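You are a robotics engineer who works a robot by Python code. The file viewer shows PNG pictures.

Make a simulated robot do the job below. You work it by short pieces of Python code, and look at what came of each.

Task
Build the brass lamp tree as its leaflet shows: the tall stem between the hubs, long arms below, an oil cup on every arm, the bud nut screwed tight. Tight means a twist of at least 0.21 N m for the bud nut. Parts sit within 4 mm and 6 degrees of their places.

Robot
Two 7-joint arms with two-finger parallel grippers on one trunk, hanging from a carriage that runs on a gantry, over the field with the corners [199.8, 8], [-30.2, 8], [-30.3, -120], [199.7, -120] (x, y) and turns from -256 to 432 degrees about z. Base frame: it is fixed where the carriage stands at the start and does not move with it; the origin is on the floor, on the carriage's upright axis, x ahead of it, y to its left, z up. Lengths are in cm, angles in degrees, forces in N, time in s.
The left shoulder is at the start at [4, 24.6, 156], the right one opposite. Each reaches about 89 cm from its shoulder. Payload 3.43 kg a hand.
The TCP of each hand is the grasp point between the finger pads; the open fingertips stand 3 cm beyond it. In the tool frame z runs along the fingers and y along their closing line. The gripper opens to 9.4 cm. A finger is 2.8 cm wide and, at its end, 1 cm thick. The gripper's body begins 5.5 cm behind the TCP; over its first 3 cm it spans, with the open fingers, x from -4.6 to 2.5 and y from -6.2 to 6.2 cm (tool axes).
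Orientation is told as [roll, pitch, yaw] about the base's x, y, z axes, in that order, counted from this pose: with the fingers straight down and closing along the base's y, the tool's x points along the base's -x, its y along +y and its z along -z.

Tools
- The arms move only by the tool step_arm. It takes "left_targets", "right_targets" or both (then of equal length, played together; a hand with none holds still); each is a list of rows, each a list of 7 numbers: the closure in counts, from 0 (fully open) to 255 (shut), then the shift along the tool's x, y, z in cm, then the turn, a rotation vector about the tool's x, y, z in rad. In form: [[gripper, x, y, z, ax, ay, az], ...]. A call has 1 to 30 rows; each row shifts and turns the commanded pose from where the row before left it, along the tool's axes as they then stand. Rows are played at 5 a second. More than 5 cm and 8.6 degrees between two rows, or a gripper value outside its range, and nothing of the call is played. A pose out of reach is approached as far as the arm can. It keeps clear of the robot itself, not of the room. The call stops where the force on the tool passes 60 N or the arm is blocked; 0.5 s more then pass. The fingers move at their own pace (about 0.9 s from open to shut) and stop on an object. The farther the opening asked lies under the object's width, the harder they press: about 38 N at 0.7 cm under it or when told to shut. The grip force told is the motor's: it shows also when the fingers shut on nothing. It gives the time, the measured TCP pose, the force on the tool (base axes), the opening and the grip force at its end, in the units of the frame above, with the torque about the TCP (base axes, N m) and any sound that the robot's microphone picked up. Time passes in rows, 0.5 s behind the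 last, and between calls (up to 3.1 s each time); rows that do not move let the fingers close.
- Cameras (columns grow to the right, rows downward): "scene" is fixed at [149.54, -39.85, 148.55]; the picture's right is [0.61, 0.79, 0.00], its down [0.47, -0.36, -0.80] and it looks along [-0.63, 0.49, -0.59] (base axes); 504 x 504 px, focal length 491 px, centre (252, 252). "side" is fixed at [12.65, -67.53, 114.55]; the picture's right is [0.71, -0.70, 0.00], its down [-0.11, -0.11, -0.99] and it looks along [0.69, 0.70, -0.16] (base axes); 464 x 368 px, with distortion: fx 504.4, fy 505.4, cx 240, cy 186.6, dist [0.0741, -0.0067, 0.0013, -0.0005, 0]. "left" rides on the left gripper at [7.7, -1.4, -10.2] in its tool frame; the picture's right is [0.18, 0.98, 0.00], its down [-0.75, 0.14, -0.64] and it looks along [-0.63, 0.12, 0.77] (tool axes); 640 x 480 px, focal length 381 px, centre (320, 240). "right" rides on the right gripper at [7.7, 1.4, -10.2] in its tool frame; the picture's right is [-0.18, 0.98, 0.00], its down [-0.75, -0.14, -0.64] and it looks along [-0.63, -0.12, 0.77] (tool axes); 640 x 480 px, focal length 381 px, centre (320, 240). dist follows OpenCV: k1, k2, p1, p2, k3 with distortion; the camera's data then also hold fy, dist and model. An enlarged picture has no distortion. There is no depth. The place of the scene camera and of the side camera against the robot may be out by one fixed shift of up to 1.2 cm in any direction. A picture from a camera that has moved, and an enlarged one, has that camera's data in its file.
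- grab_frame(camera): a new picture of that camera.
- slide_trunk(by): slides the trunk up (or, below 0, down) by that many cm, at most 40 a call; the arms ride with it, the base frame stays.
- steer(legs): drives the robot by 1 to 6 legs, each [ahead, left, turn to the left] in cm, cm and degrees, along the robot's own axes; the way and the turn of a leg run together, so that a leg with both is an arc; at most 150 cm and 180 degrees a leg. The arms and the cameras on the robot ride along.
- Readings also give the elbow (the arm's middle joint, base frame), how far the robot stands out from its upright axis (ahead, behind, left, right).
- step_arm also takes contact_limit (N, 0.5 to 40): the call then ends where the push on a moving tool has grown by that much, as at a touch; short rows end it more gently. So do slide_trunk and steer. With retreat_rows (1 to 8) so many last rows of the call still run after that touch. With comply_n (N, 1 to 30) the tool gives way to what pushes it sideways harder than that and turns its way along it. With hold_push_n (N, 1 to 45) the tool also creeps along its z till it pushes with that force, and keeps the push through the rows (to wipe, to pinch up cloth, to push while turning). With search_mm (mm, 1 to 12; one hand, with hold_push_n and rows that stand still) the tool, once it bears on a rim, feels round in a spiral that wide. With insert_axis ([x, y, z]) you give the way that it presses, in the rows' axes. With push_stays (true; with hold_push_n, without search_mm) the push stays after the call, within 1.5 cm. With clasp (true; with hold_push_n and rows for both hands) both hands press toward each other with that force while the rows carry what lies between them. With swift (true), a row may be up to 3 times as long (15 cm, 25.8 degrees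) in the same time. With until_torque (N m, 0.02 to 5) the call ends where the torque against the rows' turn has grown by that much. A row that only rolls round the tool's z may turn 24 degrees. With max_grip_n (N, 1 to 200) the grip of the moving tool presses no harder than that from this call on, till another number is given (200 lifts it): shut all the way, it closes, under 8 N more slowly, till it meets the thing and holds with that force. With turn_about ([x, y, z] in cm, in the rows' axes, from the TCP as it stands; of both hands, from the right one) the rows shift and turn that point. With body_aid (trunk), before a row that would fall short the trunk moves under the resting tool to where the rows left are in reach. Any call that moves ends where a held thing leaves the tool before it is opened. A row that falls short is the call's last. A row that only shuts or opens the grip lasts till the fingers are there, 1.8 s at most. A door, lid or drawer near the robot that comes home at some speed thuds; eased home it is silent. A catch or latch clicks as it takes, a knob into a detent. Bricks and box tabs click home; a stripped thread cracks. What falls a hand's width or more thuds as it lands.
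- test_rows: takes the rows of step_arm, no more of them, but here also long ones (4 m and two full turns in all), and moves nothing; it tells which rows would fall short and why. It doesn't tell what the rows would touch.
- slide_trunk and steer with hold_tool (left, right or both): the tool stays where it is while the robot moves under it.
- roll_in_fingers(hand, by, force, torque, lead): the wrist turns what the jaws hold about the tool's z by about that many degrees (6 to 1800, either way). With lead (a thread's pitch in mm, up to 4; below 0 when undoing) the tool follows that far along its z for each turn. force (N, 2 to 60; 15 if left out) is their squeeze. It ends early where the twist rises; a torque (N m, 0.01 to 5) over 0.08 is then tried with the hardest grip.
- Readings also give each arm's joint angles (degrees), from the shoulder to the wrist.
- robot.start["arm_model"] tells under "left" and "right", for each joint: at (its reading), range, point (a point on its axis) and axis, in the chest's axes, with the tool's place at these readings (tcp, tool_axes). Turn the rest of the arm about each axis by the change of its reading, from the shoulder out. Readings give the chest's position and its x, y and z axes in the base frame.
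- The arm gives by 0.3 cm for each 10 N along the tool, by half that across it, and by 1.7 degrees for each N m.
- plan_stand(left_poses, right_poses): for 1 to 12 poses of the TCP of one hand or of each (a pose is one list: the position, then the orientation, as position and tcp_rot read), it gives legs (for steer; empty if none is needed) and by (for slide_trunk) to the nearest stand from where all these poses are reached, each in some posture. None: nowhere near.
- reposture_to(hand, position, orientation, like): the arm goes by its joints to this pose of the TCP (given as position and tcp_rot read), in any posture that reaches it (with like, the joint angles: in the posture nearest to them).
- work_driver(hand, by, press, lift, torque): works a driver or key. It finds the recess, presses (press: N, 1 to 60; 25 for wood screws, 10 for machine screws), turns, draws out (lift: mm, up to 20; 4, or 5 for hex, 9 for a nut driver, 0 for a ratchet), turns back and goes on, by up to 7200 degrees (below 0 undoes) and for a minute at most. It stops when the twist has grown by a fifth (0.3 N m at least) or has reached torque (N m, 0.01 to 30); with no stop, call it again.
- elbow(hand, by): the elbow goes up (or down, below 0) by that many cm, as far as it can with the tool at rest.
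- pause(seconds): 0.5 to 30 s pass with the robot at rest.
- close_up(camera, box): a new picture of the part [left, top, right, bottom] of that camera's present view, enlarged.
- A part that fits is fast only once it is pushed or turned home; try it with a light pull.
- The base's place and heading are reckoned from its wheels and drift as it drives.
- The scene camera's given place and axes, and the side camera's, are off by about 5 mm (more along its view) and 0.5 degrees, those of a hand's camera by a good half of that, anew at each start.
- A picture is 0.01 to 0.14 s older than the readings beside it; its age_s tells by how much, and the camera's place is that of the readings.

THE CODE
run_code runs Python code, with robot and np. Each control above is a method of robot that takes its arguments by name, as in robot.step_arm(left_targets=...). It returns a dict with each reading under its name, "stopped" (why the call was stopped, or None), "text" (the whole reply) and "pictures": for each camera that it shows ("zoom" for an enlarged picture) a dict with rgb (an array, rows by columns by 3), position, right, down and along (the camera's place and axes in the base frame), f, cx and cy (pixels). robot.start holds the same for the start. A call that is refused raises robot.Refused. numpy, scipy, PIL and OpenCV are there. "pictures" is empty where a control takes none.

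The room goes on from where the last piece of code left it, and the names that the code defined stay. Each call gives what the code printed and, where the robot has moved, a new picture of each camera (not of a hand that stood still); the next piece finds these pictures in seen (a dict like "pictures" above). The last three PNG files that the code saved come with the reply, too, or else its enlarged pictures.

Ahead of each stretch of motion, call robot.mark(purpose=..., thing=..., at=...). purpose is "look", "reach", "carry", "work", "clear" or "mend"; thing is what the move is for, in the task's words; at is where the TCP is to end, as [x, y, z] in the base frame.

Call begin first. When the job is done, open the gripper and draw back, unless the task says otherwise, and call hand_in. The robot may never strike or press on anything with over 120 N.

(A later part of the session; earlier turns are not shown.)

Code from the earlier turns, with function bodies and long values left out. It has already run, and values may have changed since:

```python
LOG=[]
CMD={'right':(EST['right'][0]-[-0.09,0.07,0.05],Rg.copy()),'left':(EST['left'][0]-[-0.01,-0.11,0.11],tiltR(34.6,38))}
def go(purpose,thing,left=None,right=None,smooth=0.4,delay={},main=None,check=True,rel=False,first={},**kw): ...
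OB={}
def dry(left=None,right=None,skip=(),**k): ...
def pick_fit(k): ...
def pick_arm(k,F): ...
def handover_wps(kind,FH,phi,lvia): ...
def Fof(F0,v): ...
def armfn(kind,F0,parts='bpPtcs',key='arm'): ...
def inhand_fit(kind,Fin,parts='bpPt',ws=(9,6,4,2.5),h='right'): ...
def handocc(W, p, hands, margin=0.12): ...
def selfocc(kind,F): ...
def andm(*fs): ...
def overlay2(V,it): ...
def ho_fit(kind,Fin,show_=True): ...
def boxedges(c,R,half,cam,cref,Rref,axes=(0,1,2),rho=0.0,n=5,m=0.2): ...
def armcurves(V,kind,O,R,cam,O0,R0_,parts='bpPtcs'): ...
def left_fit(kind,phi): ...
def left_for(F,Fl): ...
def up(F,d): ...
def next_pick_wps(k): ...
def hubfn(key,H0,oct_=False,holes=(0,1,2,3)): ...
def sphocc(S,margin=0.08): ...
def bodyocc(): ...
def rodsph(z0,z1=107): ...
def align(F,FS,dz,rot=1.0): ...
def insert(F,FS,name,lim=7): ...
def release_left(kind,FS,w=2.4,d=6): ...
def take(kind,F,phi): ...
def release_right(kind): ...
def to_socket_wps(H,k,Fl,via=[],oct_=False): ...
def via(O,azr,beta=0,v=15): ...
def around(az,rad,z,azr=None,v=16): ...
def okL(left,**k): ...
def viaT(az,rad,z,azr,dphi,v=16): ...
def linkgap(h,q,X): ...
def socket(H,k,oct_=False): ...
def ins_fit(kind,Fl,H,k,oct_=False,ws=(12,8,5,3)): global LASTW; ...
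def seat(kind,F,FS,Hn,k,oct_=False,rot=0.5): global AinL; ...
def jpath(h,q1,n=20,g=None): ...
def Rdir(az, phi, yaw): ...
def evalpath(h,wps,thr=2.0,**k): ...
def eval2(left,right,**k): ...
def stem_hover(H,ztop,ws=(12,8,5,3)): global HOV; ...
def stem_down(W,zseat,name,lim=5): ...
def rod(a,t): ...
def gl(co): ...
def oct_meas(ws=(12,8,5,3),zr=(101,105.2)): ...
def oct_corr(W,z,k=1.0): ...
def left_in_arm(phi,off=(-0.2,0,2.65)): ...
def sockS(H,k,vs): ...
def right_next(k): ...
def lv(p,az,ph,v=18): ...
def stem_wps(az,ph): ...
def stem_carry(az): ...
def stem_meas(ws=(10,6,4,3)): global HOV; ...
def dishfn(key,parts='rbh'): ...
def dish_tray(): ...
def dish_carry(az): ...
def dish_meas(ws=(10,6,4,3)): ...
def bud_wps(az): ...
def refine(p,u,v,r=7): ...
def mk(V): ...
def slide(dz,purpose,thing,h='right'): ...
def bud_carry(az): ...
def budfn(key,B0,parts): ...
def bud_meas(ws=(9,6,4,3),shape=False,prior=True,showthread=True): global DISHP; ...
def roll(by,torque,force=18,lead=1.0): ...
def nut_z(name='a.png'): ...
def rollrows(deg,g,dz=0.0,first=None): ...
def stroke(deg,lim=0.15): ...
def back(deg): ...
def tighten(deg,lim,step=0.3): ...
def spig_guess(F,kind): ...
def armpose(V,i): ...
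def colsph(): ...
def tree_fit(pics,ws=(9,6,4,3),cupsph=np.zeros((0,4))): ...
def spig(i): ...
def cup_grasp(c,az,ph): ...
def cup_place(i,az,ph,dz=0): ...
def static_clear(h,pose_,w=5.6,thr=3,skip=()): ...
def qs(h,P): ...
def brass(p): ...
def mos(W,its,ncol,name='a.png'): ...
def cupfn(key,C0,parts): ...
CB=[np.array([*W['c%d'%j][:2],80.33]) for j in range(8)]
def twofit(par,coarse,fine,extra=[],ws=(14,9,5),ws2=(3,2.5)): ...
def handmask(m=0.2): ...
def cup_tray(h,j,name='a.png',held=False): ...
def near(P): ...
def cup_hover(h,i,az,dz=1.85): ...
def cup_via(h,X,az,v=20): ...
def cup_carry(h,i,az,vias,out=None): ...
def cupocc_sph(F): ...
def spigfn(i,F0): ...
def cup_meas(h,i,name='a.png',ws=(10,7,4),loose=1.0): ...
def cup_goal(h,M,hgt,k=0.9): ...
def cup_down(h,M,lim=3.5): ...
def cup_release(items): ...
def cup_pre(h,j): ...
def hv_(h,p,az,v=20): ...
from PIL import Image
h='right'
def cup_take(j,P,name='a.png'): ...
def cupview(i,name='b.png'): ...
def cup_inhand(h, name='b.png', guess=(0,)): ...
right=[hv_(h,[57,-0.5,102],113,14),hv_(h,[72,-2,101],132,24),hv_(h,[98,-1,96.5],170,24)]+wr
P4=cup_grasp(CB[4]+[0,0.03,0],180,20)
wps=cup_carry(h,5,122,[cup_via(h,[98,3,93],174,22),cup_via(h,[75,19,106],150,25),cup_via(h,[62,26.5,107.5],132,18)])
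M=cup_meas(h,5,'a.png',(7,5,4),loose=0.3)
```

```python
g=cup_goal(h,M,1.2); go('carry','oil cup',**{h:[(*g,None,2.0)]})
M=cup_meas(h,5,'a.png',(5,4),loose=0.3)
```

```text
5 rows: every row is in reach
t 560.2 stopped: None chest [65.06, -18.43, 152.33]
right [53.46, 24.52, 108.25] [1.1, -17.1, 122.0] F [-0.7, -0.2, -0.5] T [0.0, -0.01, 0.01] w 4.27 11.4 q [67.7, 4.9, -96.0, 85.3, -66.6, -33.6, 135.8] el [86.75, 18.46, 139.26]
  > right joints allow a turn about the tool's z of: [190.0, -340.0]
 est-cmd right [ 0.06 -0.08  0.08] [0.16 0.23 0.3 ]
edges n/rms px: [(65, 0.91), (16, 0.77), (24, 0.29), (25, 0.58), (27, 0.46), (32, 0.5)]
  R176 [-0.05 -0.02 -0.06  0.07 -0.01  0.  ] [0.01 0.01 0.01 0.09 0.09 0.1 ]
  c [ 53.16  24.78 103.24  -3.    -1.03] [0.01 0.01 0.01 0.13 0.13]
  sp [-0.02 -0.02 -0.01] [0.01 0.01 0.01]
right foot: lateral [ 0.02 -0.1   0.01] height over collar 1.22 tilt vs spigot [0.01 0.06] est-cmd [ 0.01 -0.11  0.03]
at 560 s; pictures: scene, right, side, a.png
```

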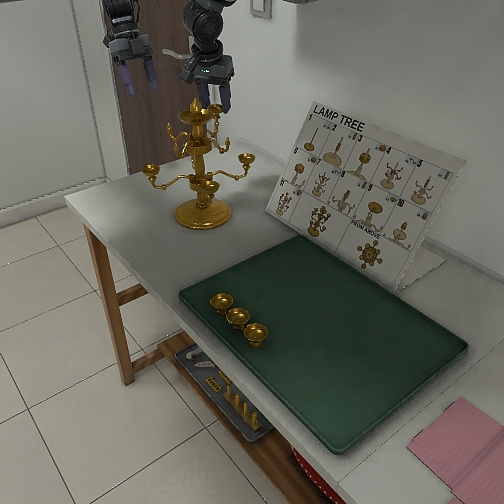

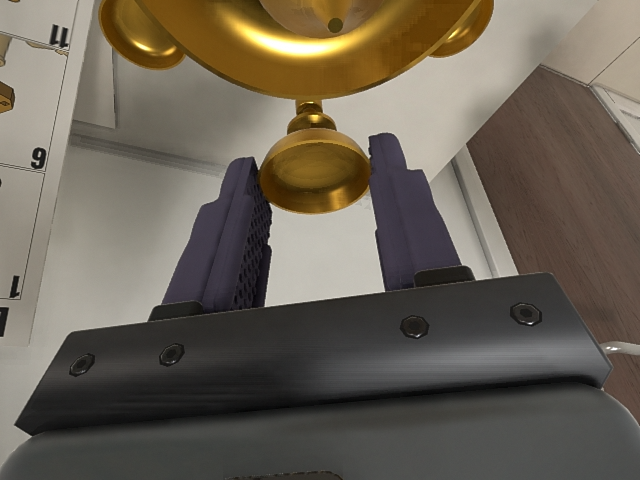

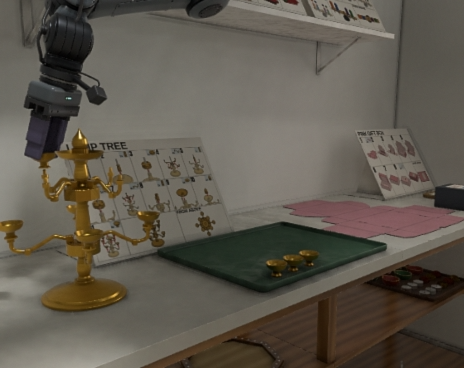

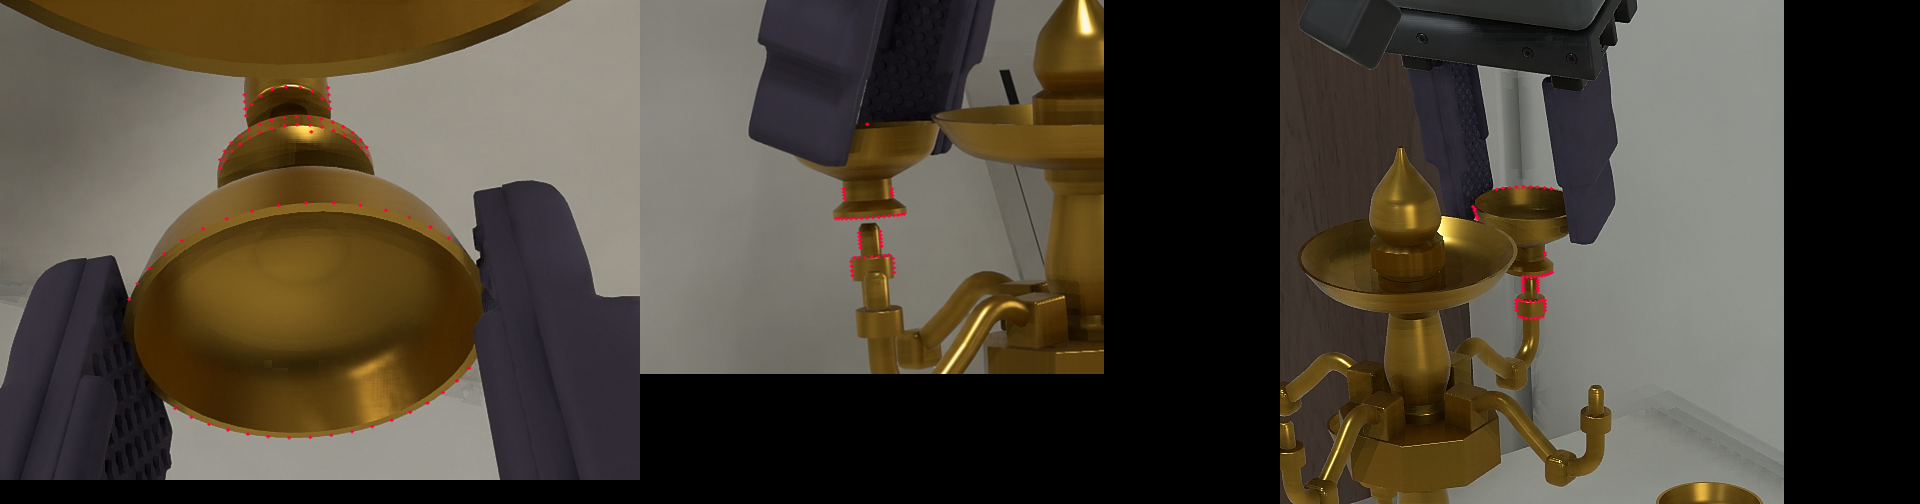

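```python
print([ (np.round(l['chest position'],2).tolist(),np.round(l['right_elbow'],1).tolist()) for l in LOG[-12:] if 'right_elbow' in l])
print(LOG[-1]['text'])
z=robot.close_up(camera='side',box=[130,0,290,80])['pictures']['zoom']['rgb'];Image.fromarray(z).save('b.png')
z=robot.close_up(camera='scene',box=[220,0,380,100])['pictures']['zoom']['rgb'];Image.fromarray(z).save('c.png')
for q in ([86.75,18.46,139.26],[70,19,133],[56,19,126]): print(q,OB['shelf'](np.array([q],float)))
zs=np.array([l['chest position'] for l in LOG if 'chest position' in l]);print(len(zs));print(np.round(zs[-70:],2).tolist())
```

```text
[([65.09, -18.39, 152.51], [120.4, -4.2, 142.0]), ([65.08, -18.39, 152.51], [119.2, -3.5, 139.3]), ([65.08, -18.39, 152.51], [119.4, -3.6, 139.1]), ([65.08, -18.39, 152.5], [89.4, -0.2, 120.6]), ([65.08, -18.39, 152.5], [89.6, -0.5, 120.6]), ([65.08, -18.39, 152.51], [89.3, -0.7, 120.7]), ([65.09, -18.39, 152.5], [89.9, 0.3, 120.7]), ([65.08, -18.38, 152.58], [120.3, -3.3, 141.5]), ([65.08, -18.39, 152.58], [118.7, -2.5, 138.6]), ([65.08, -18.39, 152.58], [118.7, -2.6, 139.0]), ([65.09, -18.39, 152.53], [86.3, 18.6, 139.3]), ([65.06, -18.43, 152.33], [86.8, 18.5, 139.3])]
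time: 560.2
left_position: [30.03, 16.88, 108.01]
left_tcp_rot: [0.1, -19.7, -0.1]
left_ft_force: [-0.2, 1.0, -0.2]
left_ft_torque: [0.01, -0.05, -0.03]
left_grip_width: 5.72
left_finger_force: 0.0
left_joint angles: [48.5, 68.7, -73.8, 105.2, -62.2, -1.7, 24.8]
left_elbow: [8.76, -7.21, 143.19]
right_position: [53.46, 24.52, 108.25]
right_tcp_rot: [1.1, -17.1, 122.0]
right_ft_force: [-0.7, -0.2, -0.5]
right_ft_torque: [0.0, -0.01, 0.01]
right_grip_width: 4.27
right_finger_force: 11.4
right_joint angles: [67.7, 4.9, -96.0, 85.3, -66.6, -33.6, 135.8]
right_elbow: [86.75, 18.46, 139.26]
right joints allow a turn about the tool's z of: [190.0, -340.0]
trunk travel left (down, up): [-67.8, 10.3]
robot x, y, heading: [64.94, -18.15, 94.7]
stands out: [47.4, 9.4, 62.5, 31.5]
chest position: [65.06, -18.43, 152.33]
chest axes: [[-0.0806, 0.9967, 0.0], [-0.9967, -0.0806, -0.0001], [-0.0001, 0.0, 1.0]]
[86.75, 18.46, 139.26] [10.04]
[70, 19, 133] [10.74]
[56, 19, 126] [15.31]
176
[[64.96, -18.38, 155.87], [64.96, -18.38, 155.88], [64.95, -18.53, 156.08], [64.94, -18.53, 156.08], [64.93, -18.53, 156.09], [64.94, -18.53, 156.08], [64.95, -18.52, 156.08], [64.94, -18.53, 156.08], [64.94, -18.53, 156.06], [64.94, -18.53, 156.08], [64.94, -18.53, 156.09], [64.93, -18.42, 155.84], [64.94, -18.42, 155.84], [64.93, -18.42, 155.84], [64.93, -18.42, 155.82], [64.97, -18.34, 155.93], [64.97, -18.34, 155.91], [64.9, -18.45, 155.7], [64.9, -18.45, 155.7], [64.9, -18.45, 155.7], [64.91, -18.36, 161.84], [64.97, -18.47, 161.77], [64.97, -18.47, 161.77], [64.97, -18.46, 161.77], [64.97, -18.47, 161.77], [64.97, -18.47, 161.79], [64.91, -18.48, 161.72], [64.89, -18.46, 161.72], [64.92, -18.48, 161.71], [65.0, -18.36, 161.85], [64.98, -18.35, 161.84], [65.03, -18.36, 161.73], [64.95, -18.39, 161.62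], [64.94, -18.38, 161.62], [64.94, -18.39, 161.57], [64.89, -18.51, 161.58], [64.88, -18.48, 161.62], [64.89, -18.47, 161.63], [65.01, -18.41, 161.47], [65.01, -18.41, 161.47], [64.94, -18.47, 161.37], [65.1, -18.53, 161.36], [65.1, -18.52, 161.38], [64.87, -18.45, 152.49], [64.86, -18.46, 152.49], [64.86, -18.46, 152.49], [65.08, -18.39, 152.55], [65.08, -18.39, 152.55], [65.08, -18.38, 152.56], [65.08, -18.37, 152.56], [65.08, -18.38, 152.55], [65.07, -18.39, 152.58], [65.08, -18.39, 152.58], [65.08, -18.39, 152.58], [65.08, -18.39, 152.54], [65.08, -18.39, 152.54], [65.08, -18.39, 152.54], [65.08, -18.38, 152.54], [65.09, -18.39, 152.51], [65.08, -18.39, 152.51], [65.08, -18.39, 152.51], [65.08, -18.39, 152.5], [65.08, -18.39, 152.5], [65.08, -18.39, 152.51], [65.09, -18.39, 152.5], [65.08, -18.38, 152.58], [65.08, -18.39, 152.58], [65.08, -18.39, 152.58], [65.09, -18.39, 152.53], [65.06, -18.43, 152.33]]
at 560 s; pictures: b.png, c.png
```

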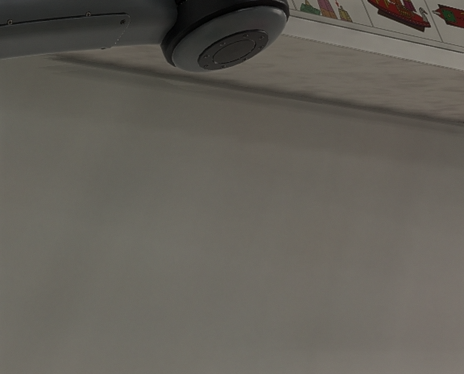

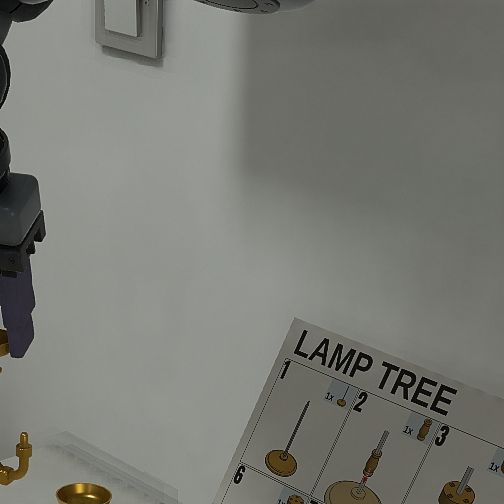

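```python
hg=cup_down(h,M);cupview(5)
```

```text
t 562.2 stopped: stopped in row 7 (right hand): the force on the tool changed by as much as was asked; the commanded pose now lies on the row's line, as far along as the tool got chest [65.05, -18.43, 152.33]
right [53.4, 24.67, 106.97] [1.1, -17.1, 122.0] F [0.2, -0.4, 1.5] T [0.0, -0.04, 0.02] w 4.27 10.7 q [66.6, 4.6, -96.8, 83.6, -64.6, -34.0, 133.9] el [86.39, 18.63, 138.27]
  > right joints allow a turn about the tool's z of: [180.0, -340.0]
  > stopped in row 7 (right hand): the force on the tool changed by as much as was asked; the commanded pose now lies on the row's line, as far along as the tool got
 est-cmd right [ 0.02  0.11 -0.  ] [0.19 0.24 0.27]
height now 0.024376607453703777
at 562 s; pictures: scene, right, side, b.png
```

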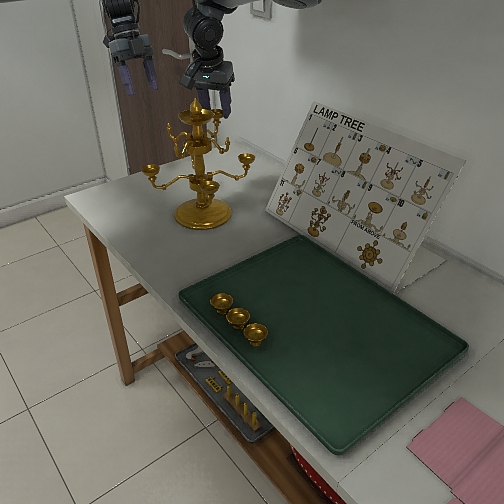

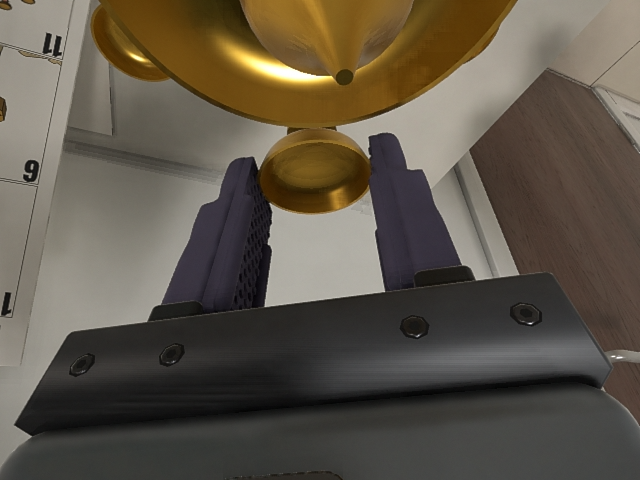

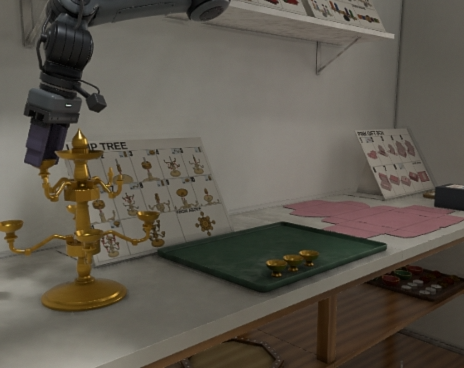

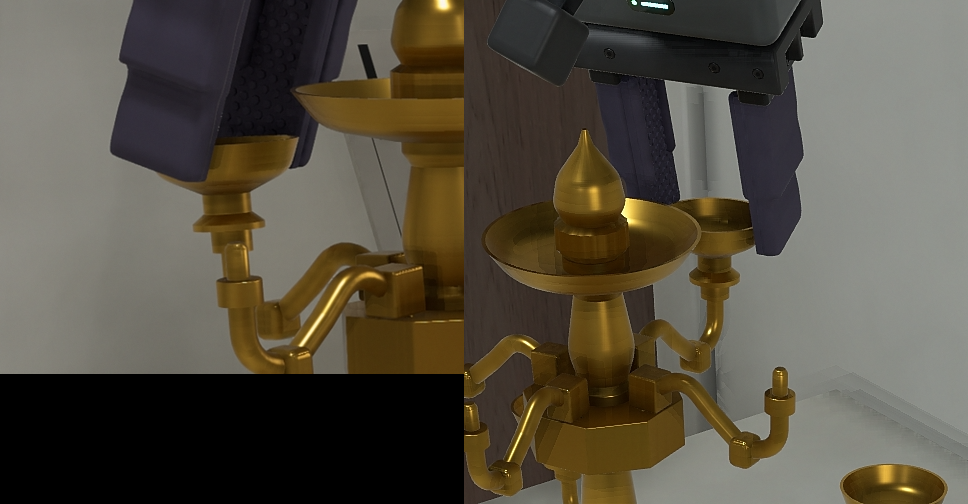

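```python
pc_,Rc=CMD[h];print([static_clear(h,(pc_-d*Rc[:,2],Rc),5.7,skip=('arm5',)) for d in (0,2,4)])
cup_release({h:5})
wr,PR=cup_pre(h,3)
right=[hv_(h,[57,25,113],126,12),hv_(h,[64,24.5,113],135,20),hv_(h,[77,17,109],152,25),hv_(h,[96,4,98],174,24)]+wr
dry(right=right,smooth=0.6)
cupview(5)
```

```text
[[(('fing', 'dishp'), 2.3)], [(('fing', 'dishp'), 2.3)], [(('fing', 'dishp'), 2.3)]]
6 rows: every row is in reach
t 564.2 stopped: None chest [65.06, -18.43, 152.33]
right [54.05, 23.54, 110.69] [1.1, -17.1, 122.0] F [-0.4, -0.1, -0.1] T [-0.02, 0.01, -0.01] w 5.66 0.1 q [68.7, 6.1, -93.6, 90.2, -71.6, -34.2, 140.2] el [87.1, 19.23, 139.72]
  > right joints allow a turn about the tool's z of: [40.0, -350.0]
 est-cmd right [-0.06 -0.03 -0.1 ] [0.21 0.24 0.28]
22 rows: every row is in reach
clearances: [((2.25, 21), ('r', 'fing', 'cup3')), ((2.33, 3), ('r', 'fing', 'dishp'))]
at 564 s; pictures: scene, right, side, b.png
```

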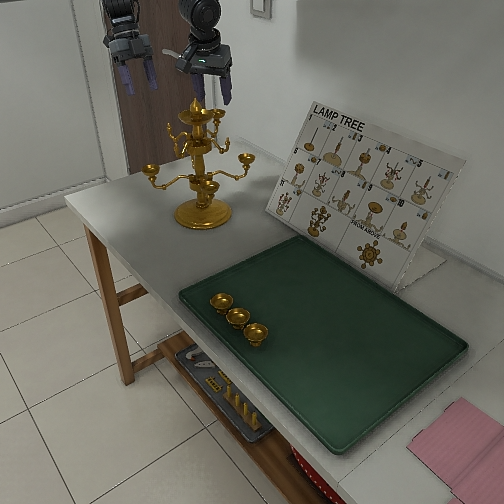

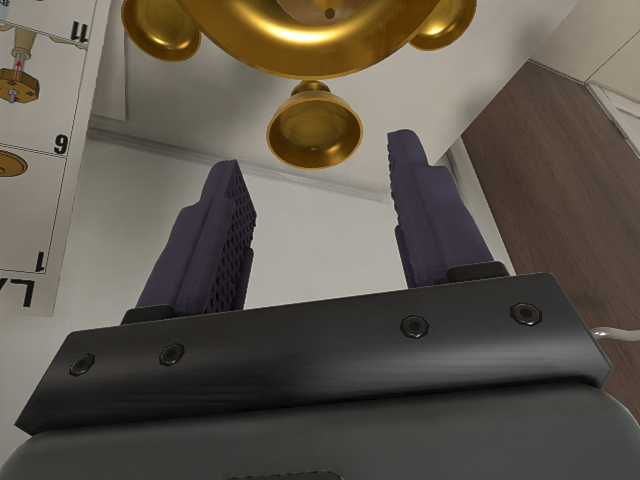

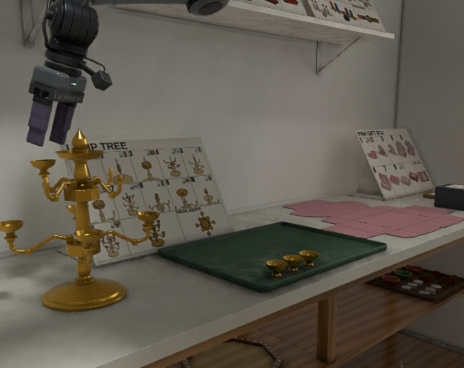

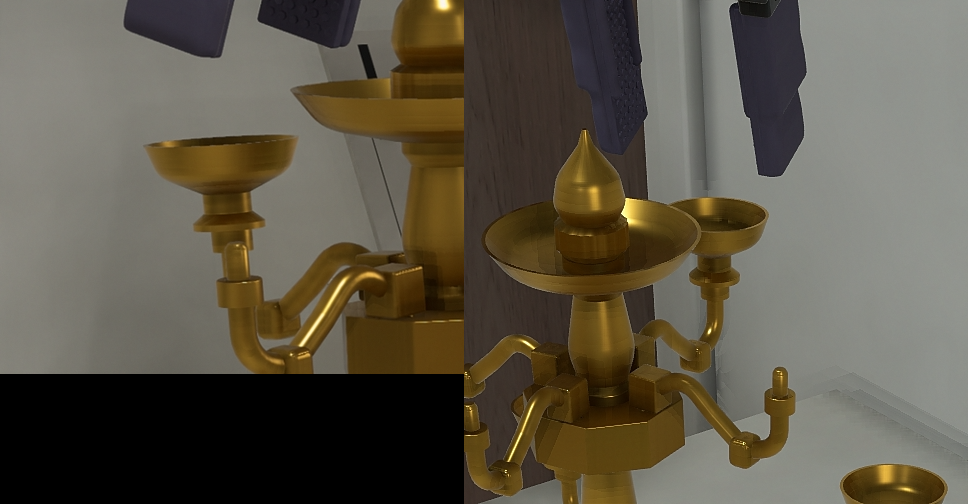

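```python
r=go('reach','oil cup',right=right,smooth=0.6)
cup_tray(h,3,'a.png')
```

```text
22 rows: every row is in reach
t 569.0 stopped: None chest [64.96, -18.35, 152.18]
right [102.43, -0.45, 87.91] [-0.3, -20.3, -179.8] F [0.1, -0.1, -0.1] T [-0.03, 0.0, -0.01] w 5.66 0.1 q [38.3, 70.4, -121.1, 95.0, -2.9, -0.8, 16.6] el [119.56, -2.81, 140.5]
  > right joints allow a turn about the tool's z of: [160.0, -190.0]
 est-cmd right [ 0.07  0.29 -0.25] [0.21 0.33 0.11]
edges n/rms px: [(64, 0.37)]
  R179 [-0.09 -0.07 -0.04 -0.03 -0.1   0.  ] [0.02 0.02 0.02 0.08 0.08 0.1 ]
  c [100.57  -0.64  80.33   0.     0.01] [0.02 0.02 0.01 0.03 0.03]
right rim centre in tool [0.05 0.23 5.16] est-cmd [-0.03  0.22 -0.29]
at 569 s; pictures: scene, right, side, a.png
```

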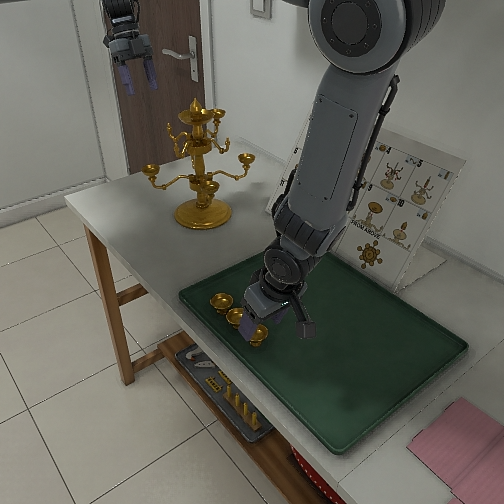

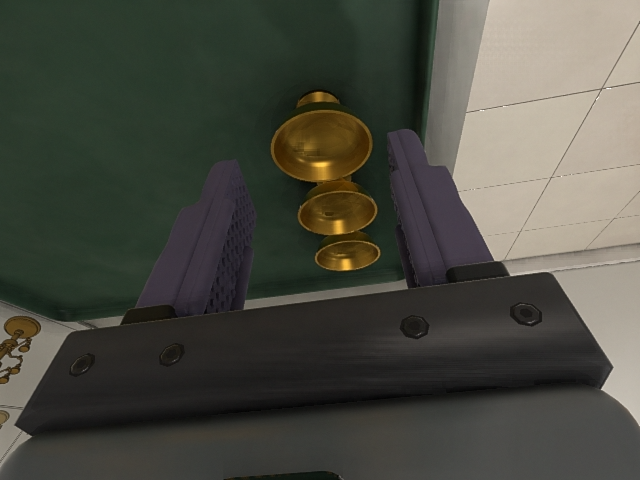

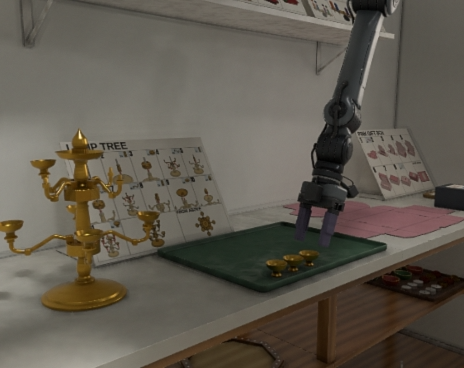

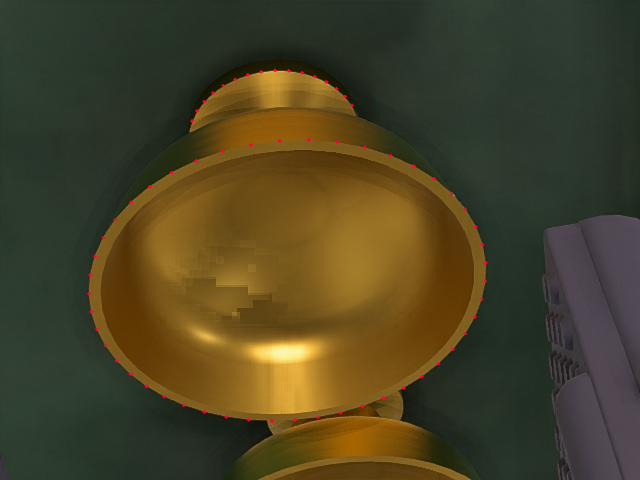

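```python
P3=cup_grasp(CB[3]+[0,0.03,0],180,20)
cup_take(3,P3)
wps=cup_carry(h,6,192,[cup_via(h,[92,-0.2,93],181,22),cup_via(h,[69,3.5,106],185,25),cup_via(h,[53,8,107.5],190,18)])
dry(right=wps,smooth=0.6,skip=('table',))
```

```text
6 rows: every row is in reach
t 570.5 stopped: None chest [64.96, -18.35, 152.18]
right [101.26, -0.59, 85.25] [0.1, -19.9, -179.9] F [0.2, -0.5, -0.4] T [-0.02, 0.0, -0.03] w 5.66 0.1 q [35.4, 65.4, -120.4, 90.3, -1.3, -1.2, 18.2] el [118.13, -1.8, 137.82]
  > right joints allow a turn about the tool's z of: [160.0, -200.0]
 est-cmd right [ 0.02 -0.02  0.13] [0.07 0.14 0.27]
t 572.3 stopped: None chest [64.96, -18.35, 152.18]
right [101.25, -0.59, 85.25] [0.1, -19.9, -180.0] F [0.6, 0.4, 0.3] T [0.0, 0.01, 0.0] w 4.31 10.8 q [35.4, 65.4, -120.4, 90.3, -1.3, -1.2, 18.3] el [118.13, -1.8, 137.82]
  > right joints allow a turn about the tool's z of: [160.0, -200.0]
 est-cmd right [ 0.02 -0.02  0.13] [0.06 0.14 0.22]
edges n/rms px: [(50, 0.36)]
  R181 [-0.01 -0.   -0.06 -0.   -0.01  0.  ] [0.06 0.06 0.02 0.1  0.1  0.1 ]
  c [100.59  -0.64  80.33   0.04   0.36] [0.06 0.06 0.01 0.16 0.13]
right rim centre in tool [ 0.15 -0.    2.3 ] est-cmd [ 0.   -0.02  0.07]
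axis in tool [-0.33  0.   -0.94]
24 rows: every row is in reach
clearances: [((0.87, 0), ('r', 'held', 'cup2')), ((0.93, 23), ('r', 'held', 'arm6')), ((2.06, 0), ('r', 'fing', 'cup2')), ((2.13, 26), ('r', 'held', 'dishp')), ((2.3, 18), ('r', 'fing', 'dishp'))]
at 572 s; pictures: scene, right, side, a.png
```

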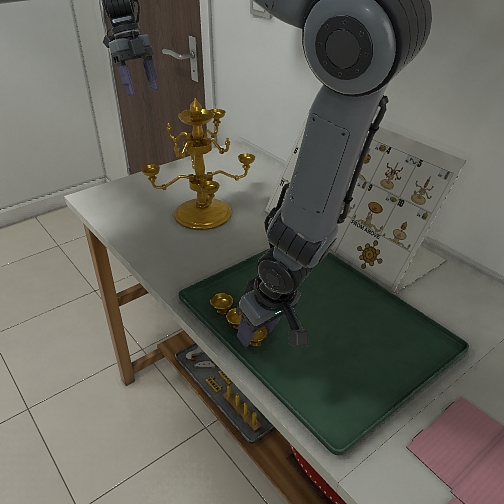

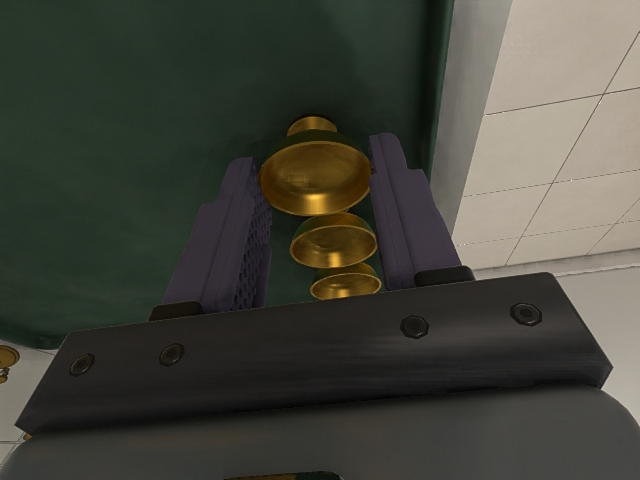

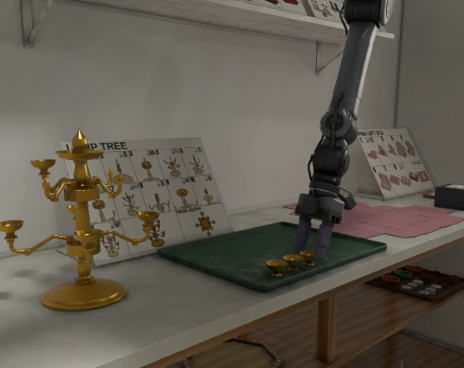

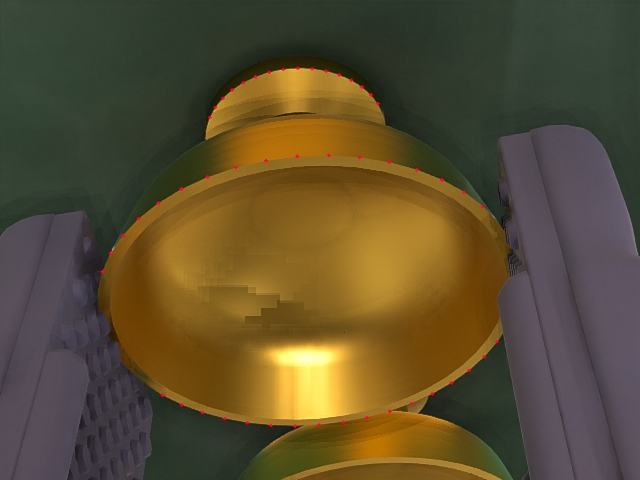

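```python
r=go('carry','oil cup',right=wps,smooth=0.6)
M=cup_meas(h,6,'a.png',(7,5,4),loose=0.3)
```

```text
24 rows: every row is in reach
t 577.5 stopped: None chest [64.92, -18.39, 152.24]
right [48.74, 13.68, 109.08] [0.3, -15.9, -167.8] F [-0.2, 0.9, 0.4] T [-0.02, 0.02, 0.05] w 4.31 11.1 q [69.9, 0.3, -100.1, 90.5, -63.4, -17.0, 77.3] el [83.93, 18.77, 140.38]
  > right joints allow a turn about the tool's z of: [100.0, -280.0]
 est-cmd right [ 0.03 -0.32  0.35] [0.18 0.2  0.19]
edges n/rms px: [(65, 0.69), (32, 0.75), (34, 0.87), (32, 1.12), (33, 0.59), (31, 0.4)]
  R182 [-0.05 -0.01  0.03  0.07  0.09  0.01] [0.01 0.01 0.01 0.09 0.09 0.1 ]
  c [ 48.42  13.66 104.26   0.78  -3.74] [0.01 0.01 0.01 0.12 0.13]
  sp [ 0.01 -0.02 -0.03] [0.01 0.01 0.01]
right foot: lateral [-0.01 -0.29 -0.  ] height over collar 2.28 tilt vs spigot [0.35 0.02] est-cmd [-0.02 -0.33  0.39]
at 578 s; pictures: scene, right, side, a.png
```

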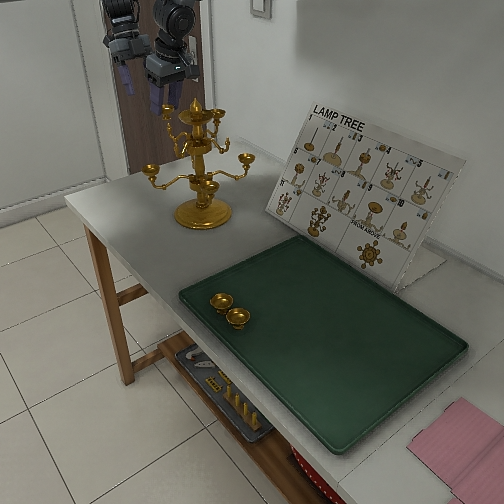

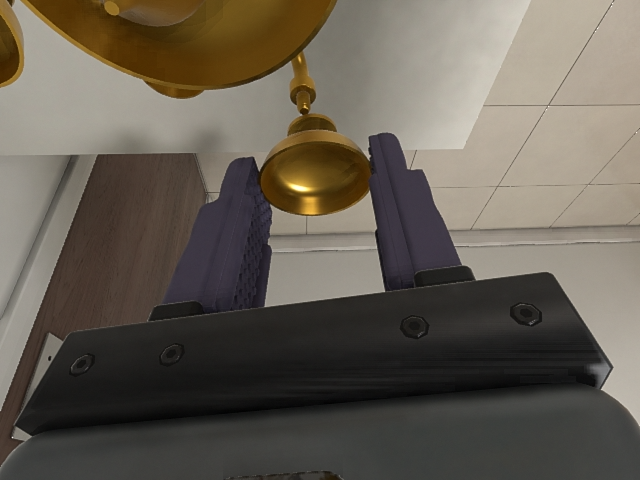

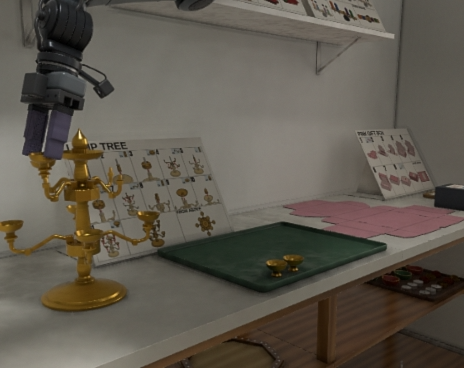

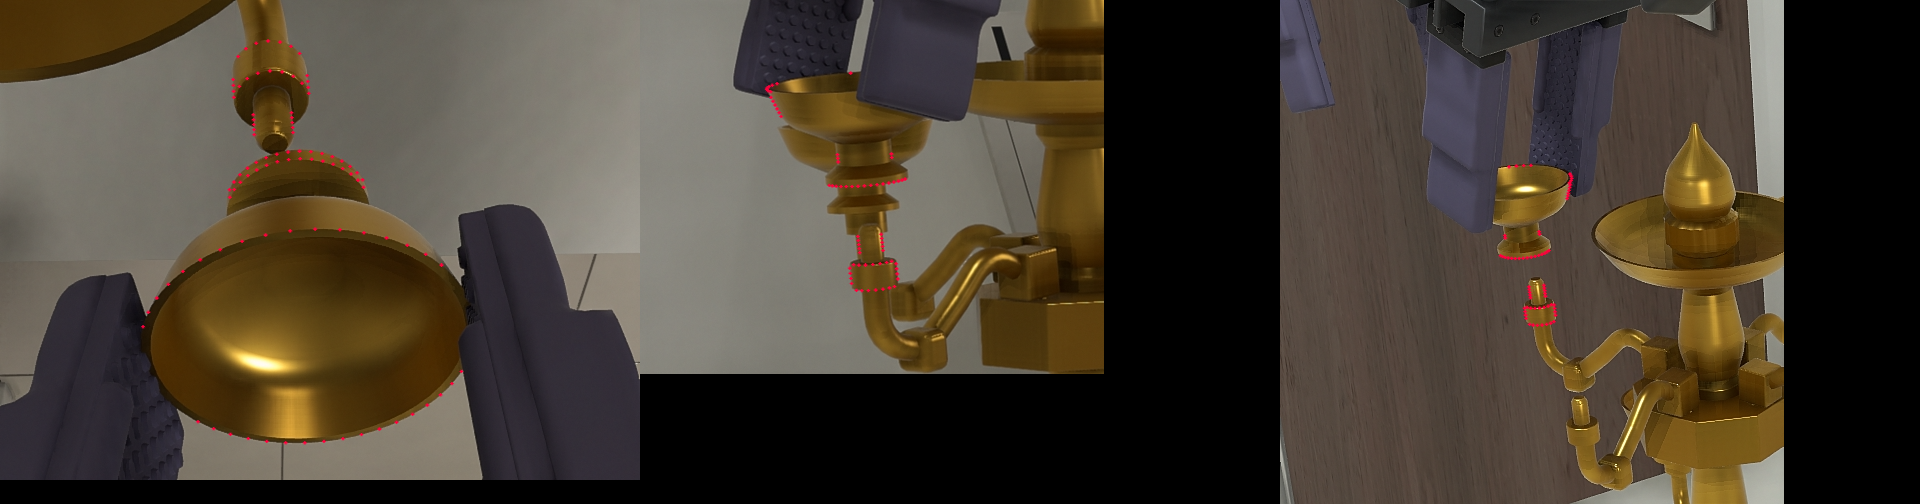

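```python
g=cup_goal(h,M,1.22); go('carry','oil cup',**{h:[(*g,None,2.0)]})
M=cup_meas(h,6,'a.png',(5,4),loose=0.3)
```

```text
5 rows: every row is in reach
t 579.0 stopped: None chest [64.92, -18.39, 152.24]
right [48.83, 14.09, 108.11] [0.3, -15.9, -167.8] F [-0.1, -0.4, -0.6] T [0.0, 0.01, -0.01] w 4.31 11.0 q [69.1, 0.3, -100.8, 88.9, -62.2, -17.1, 75.5] el [83.68, 18.7, 139.87]
  > right joints allow a turn about the tool's z of: [110.0, -280.0]
 est-cmd right [-0.01  0.1   0.02] [0.19 0.24 0.2 ]
edges n/rms px: [(64, 0.81), (22, 0.88), (35, 0.62), (32, 1.14), (36, 0.78), (30, 0.65)]
  R183 [-0.01 -0.03 -0.07  0.03  0.1   0.  ] [0.01 0.01 0.01 0.09 0.09 0.1 ]
  c [ 48.47  13.99 103.16   0.72  -3.68] [0.01 0.01 0.01 0.13 0.13]
  sp [ 0.01 -0.03 -0.03] [0.01 0.01 0.01]
right foot: lateral [-0.03  0.05 -0.  ] height over collar 1.17 tilt vs spigot [0.29 0.08] est-cmd [-0.02  0.07 -0.05]
at 579 s; pictures: scene, right, side, a.png
```

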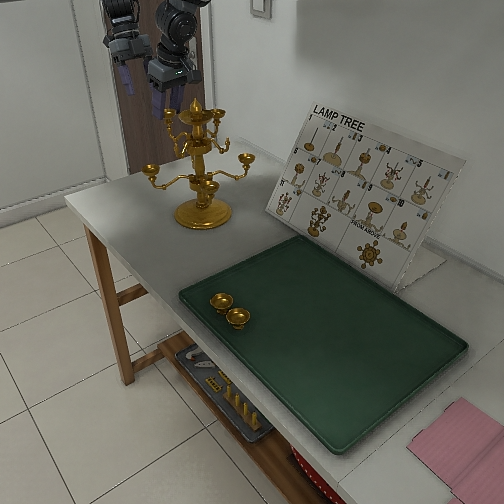

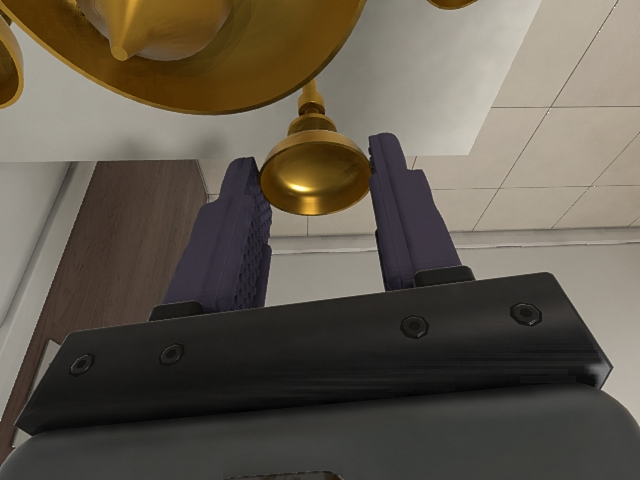

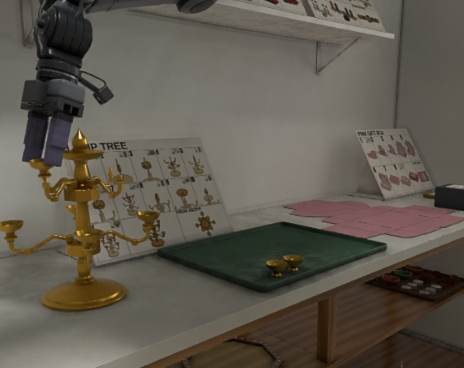

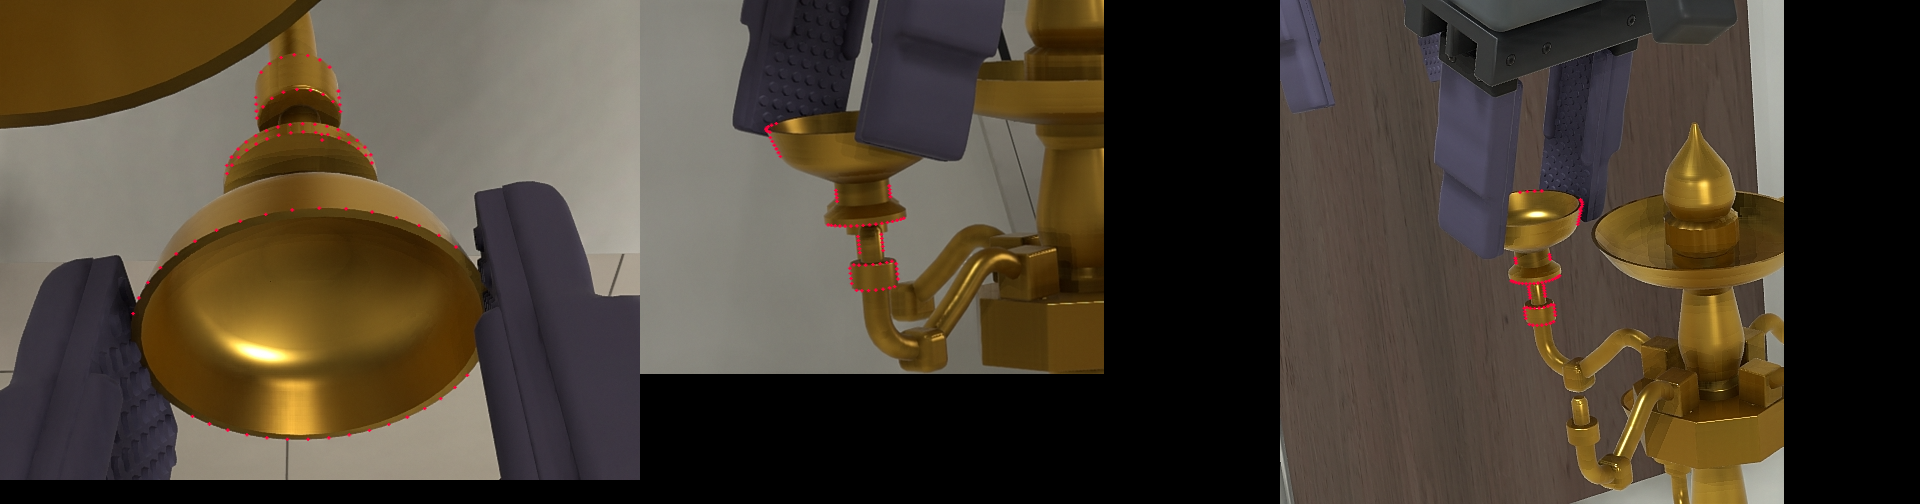

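```python
hg=cup_down(h,M);cupview(6)
pc_,Rc=CMD[h];print([static_clear(h,(pc_-d*Rc[:,2],Rc),5.7,skip=('arm6',)) for d in (0,2,4)])
```

```text
t 580.9 stopped: stopped in row 6 (right hand): the force on the tool changed by as much as was asked; the commanded pose now lies on the row's line, as far along as the tool got chest [64.92, -18.39, 152.24]
right [48.85, 14.04, 107.03] [0.3, -15.9, -167.8] F [-0.1, -0.4, 1.1] T [-0.02, 0.01, 0.01] w 4.31 11.1 q [68.0, 0.3, -101.6, 87.7, -60.9, -17.6, 74.2] el [83.66, 18.29, 138.95]
  > right joints allow a turn about the tool's z of: [110.0, -280.0]
  > stopped in row 6 (right hand): the force on the tool changed by as much as was asked; the commanded pose now lies on the row's line, as far along as the tool got
 est-cmd right [-0.03  0.02 -0.01] [0.21 0.26 0.21]
height now 0.0568944485493103
[[(('fing', 'dishp'), 2.4)], [(('fing', 'dishp'), 2.4)], [(('fing', 'dishp'), 2.4)]]
at 581 s; pictures: scene, right, side, b.png
```

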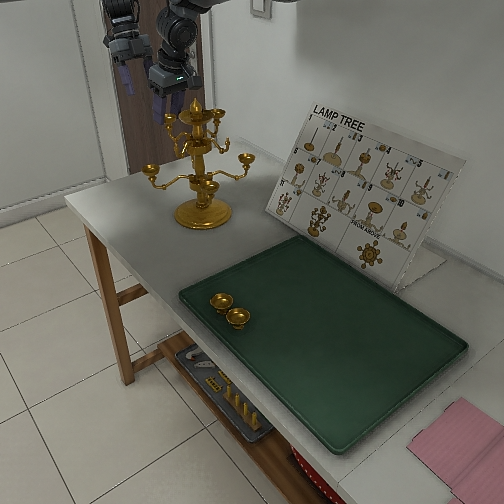

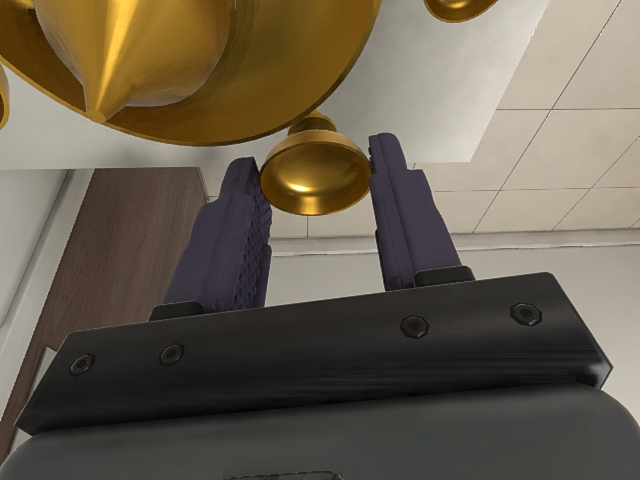

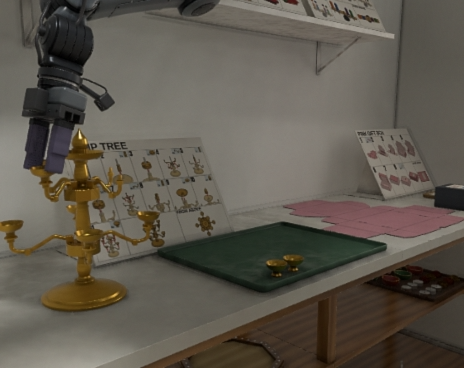

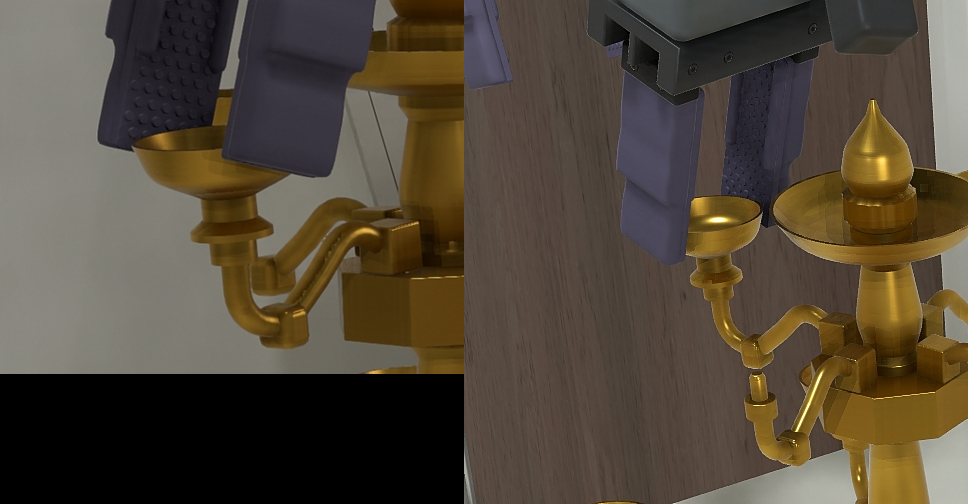

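```python
cup_release({h:6})
wr,PR=cup_pre(h,2)
right=[hv_(h,[50.8,11,113],191,12),hv_(h,[57,6.5,113],189,20),hv_(h,[72,3,108.5],185,25),hv_(h,[91,0,98],181,24)]+wr
dry(right=right,smooth=0.6)
cupview(6)
```

```text
6 rows: every row is in reach
t 583.0 stopped: None chest [64.92, -18.39, 152.24]
right [50.0, 14.2, 110.72] [0.3, -15.9, -167.8] F [-0.2, -0.9, -0.3] T [0.01, 0.0, 0.01] w 5.68 0.1 q [70.9, 2.7, -98.4, 93.6, -65.3, -16.7, 78.1] el [85.02, 19.28, 140.86]
  > right joints allow a turn about the tool's z of: [100.0, -280.0]
 est-cmd right [ 0.08 -0.06 -0.06] [0.19 0.25 0.17]
21 rows: every row is in reach
clearances: [((2.25, 20), ('r', 'fing', 'cup2')), ((2.41, 0), ('r', 'fing', 'dishp'))]
at 583 s; pictures: scene, right, side, b.png
```

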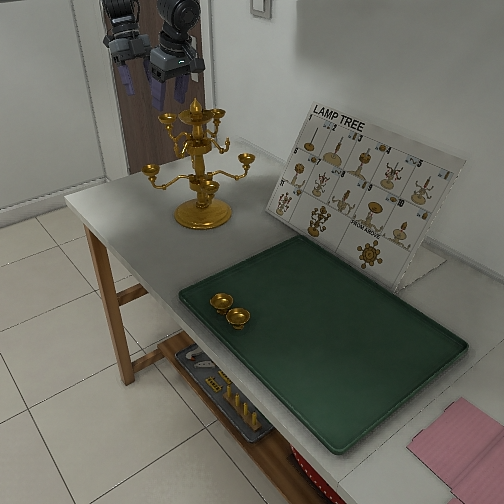

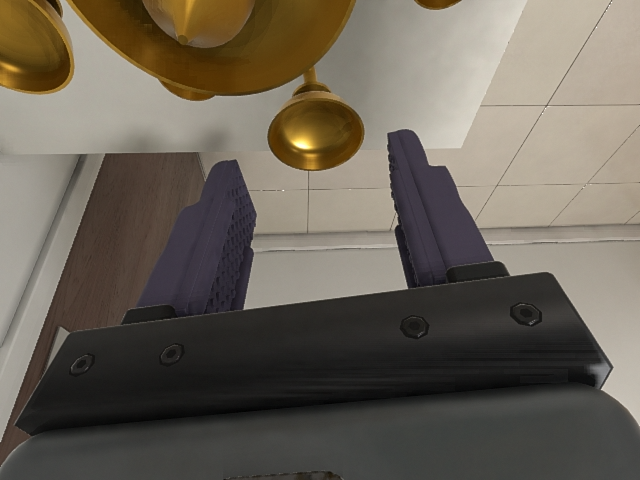

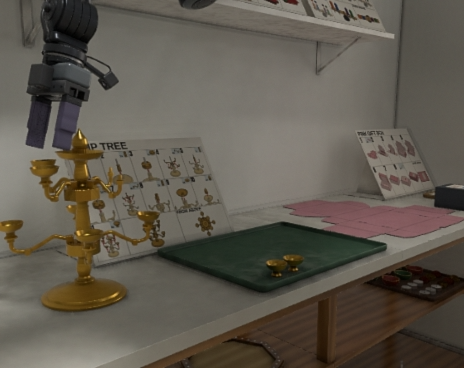

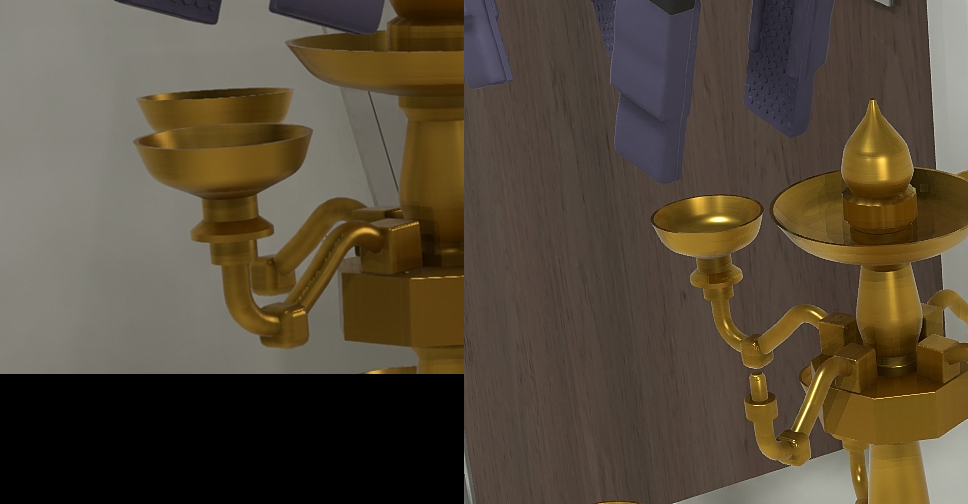

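```python
r=go('reach','oil cup',right=right,smooth=0.6)
cup_tray(h,2,'a.png')
```

```text
21 rows: every row is in reach
t 587.4 stopped: None chest [64.98, -18.37, 152.57]
right [96.85, -0.48, 87.97] [-0.3, -20.3, -179.7] F [0.2, 0.7, -0.5] T [-0.04, -0.02, 0.0] w 5.68 0.1 q [37.0, 66.6, -118.9, 98.8, -3.8, -8.1, 18.5] el [118.35, -1.72, 138.88]
  > right joints allow a turn about the tool's z of: [160.0, -200.0]
 est-cmd right [-0.05  0.24 -0.21] [0.26 0.32 0.25]
edges n/rms px: [(64, 0.34)]
  R186 [ 0.05 -0.04 -0.07 -0.02 -0.1   0.  ] [0.02 0.02 0.02 0.08 0.08 0.1 ]
  c [95.15 -0.63 80.33  0.    0.01] [0.02 0.02 0.01 0.03 0.03]
right rim centre in tool [0.01 0.2  5.19] est-cmd [ 0.01  0.19 -0.28]
at 587 s; pictures: scene, right, side, a.png
```

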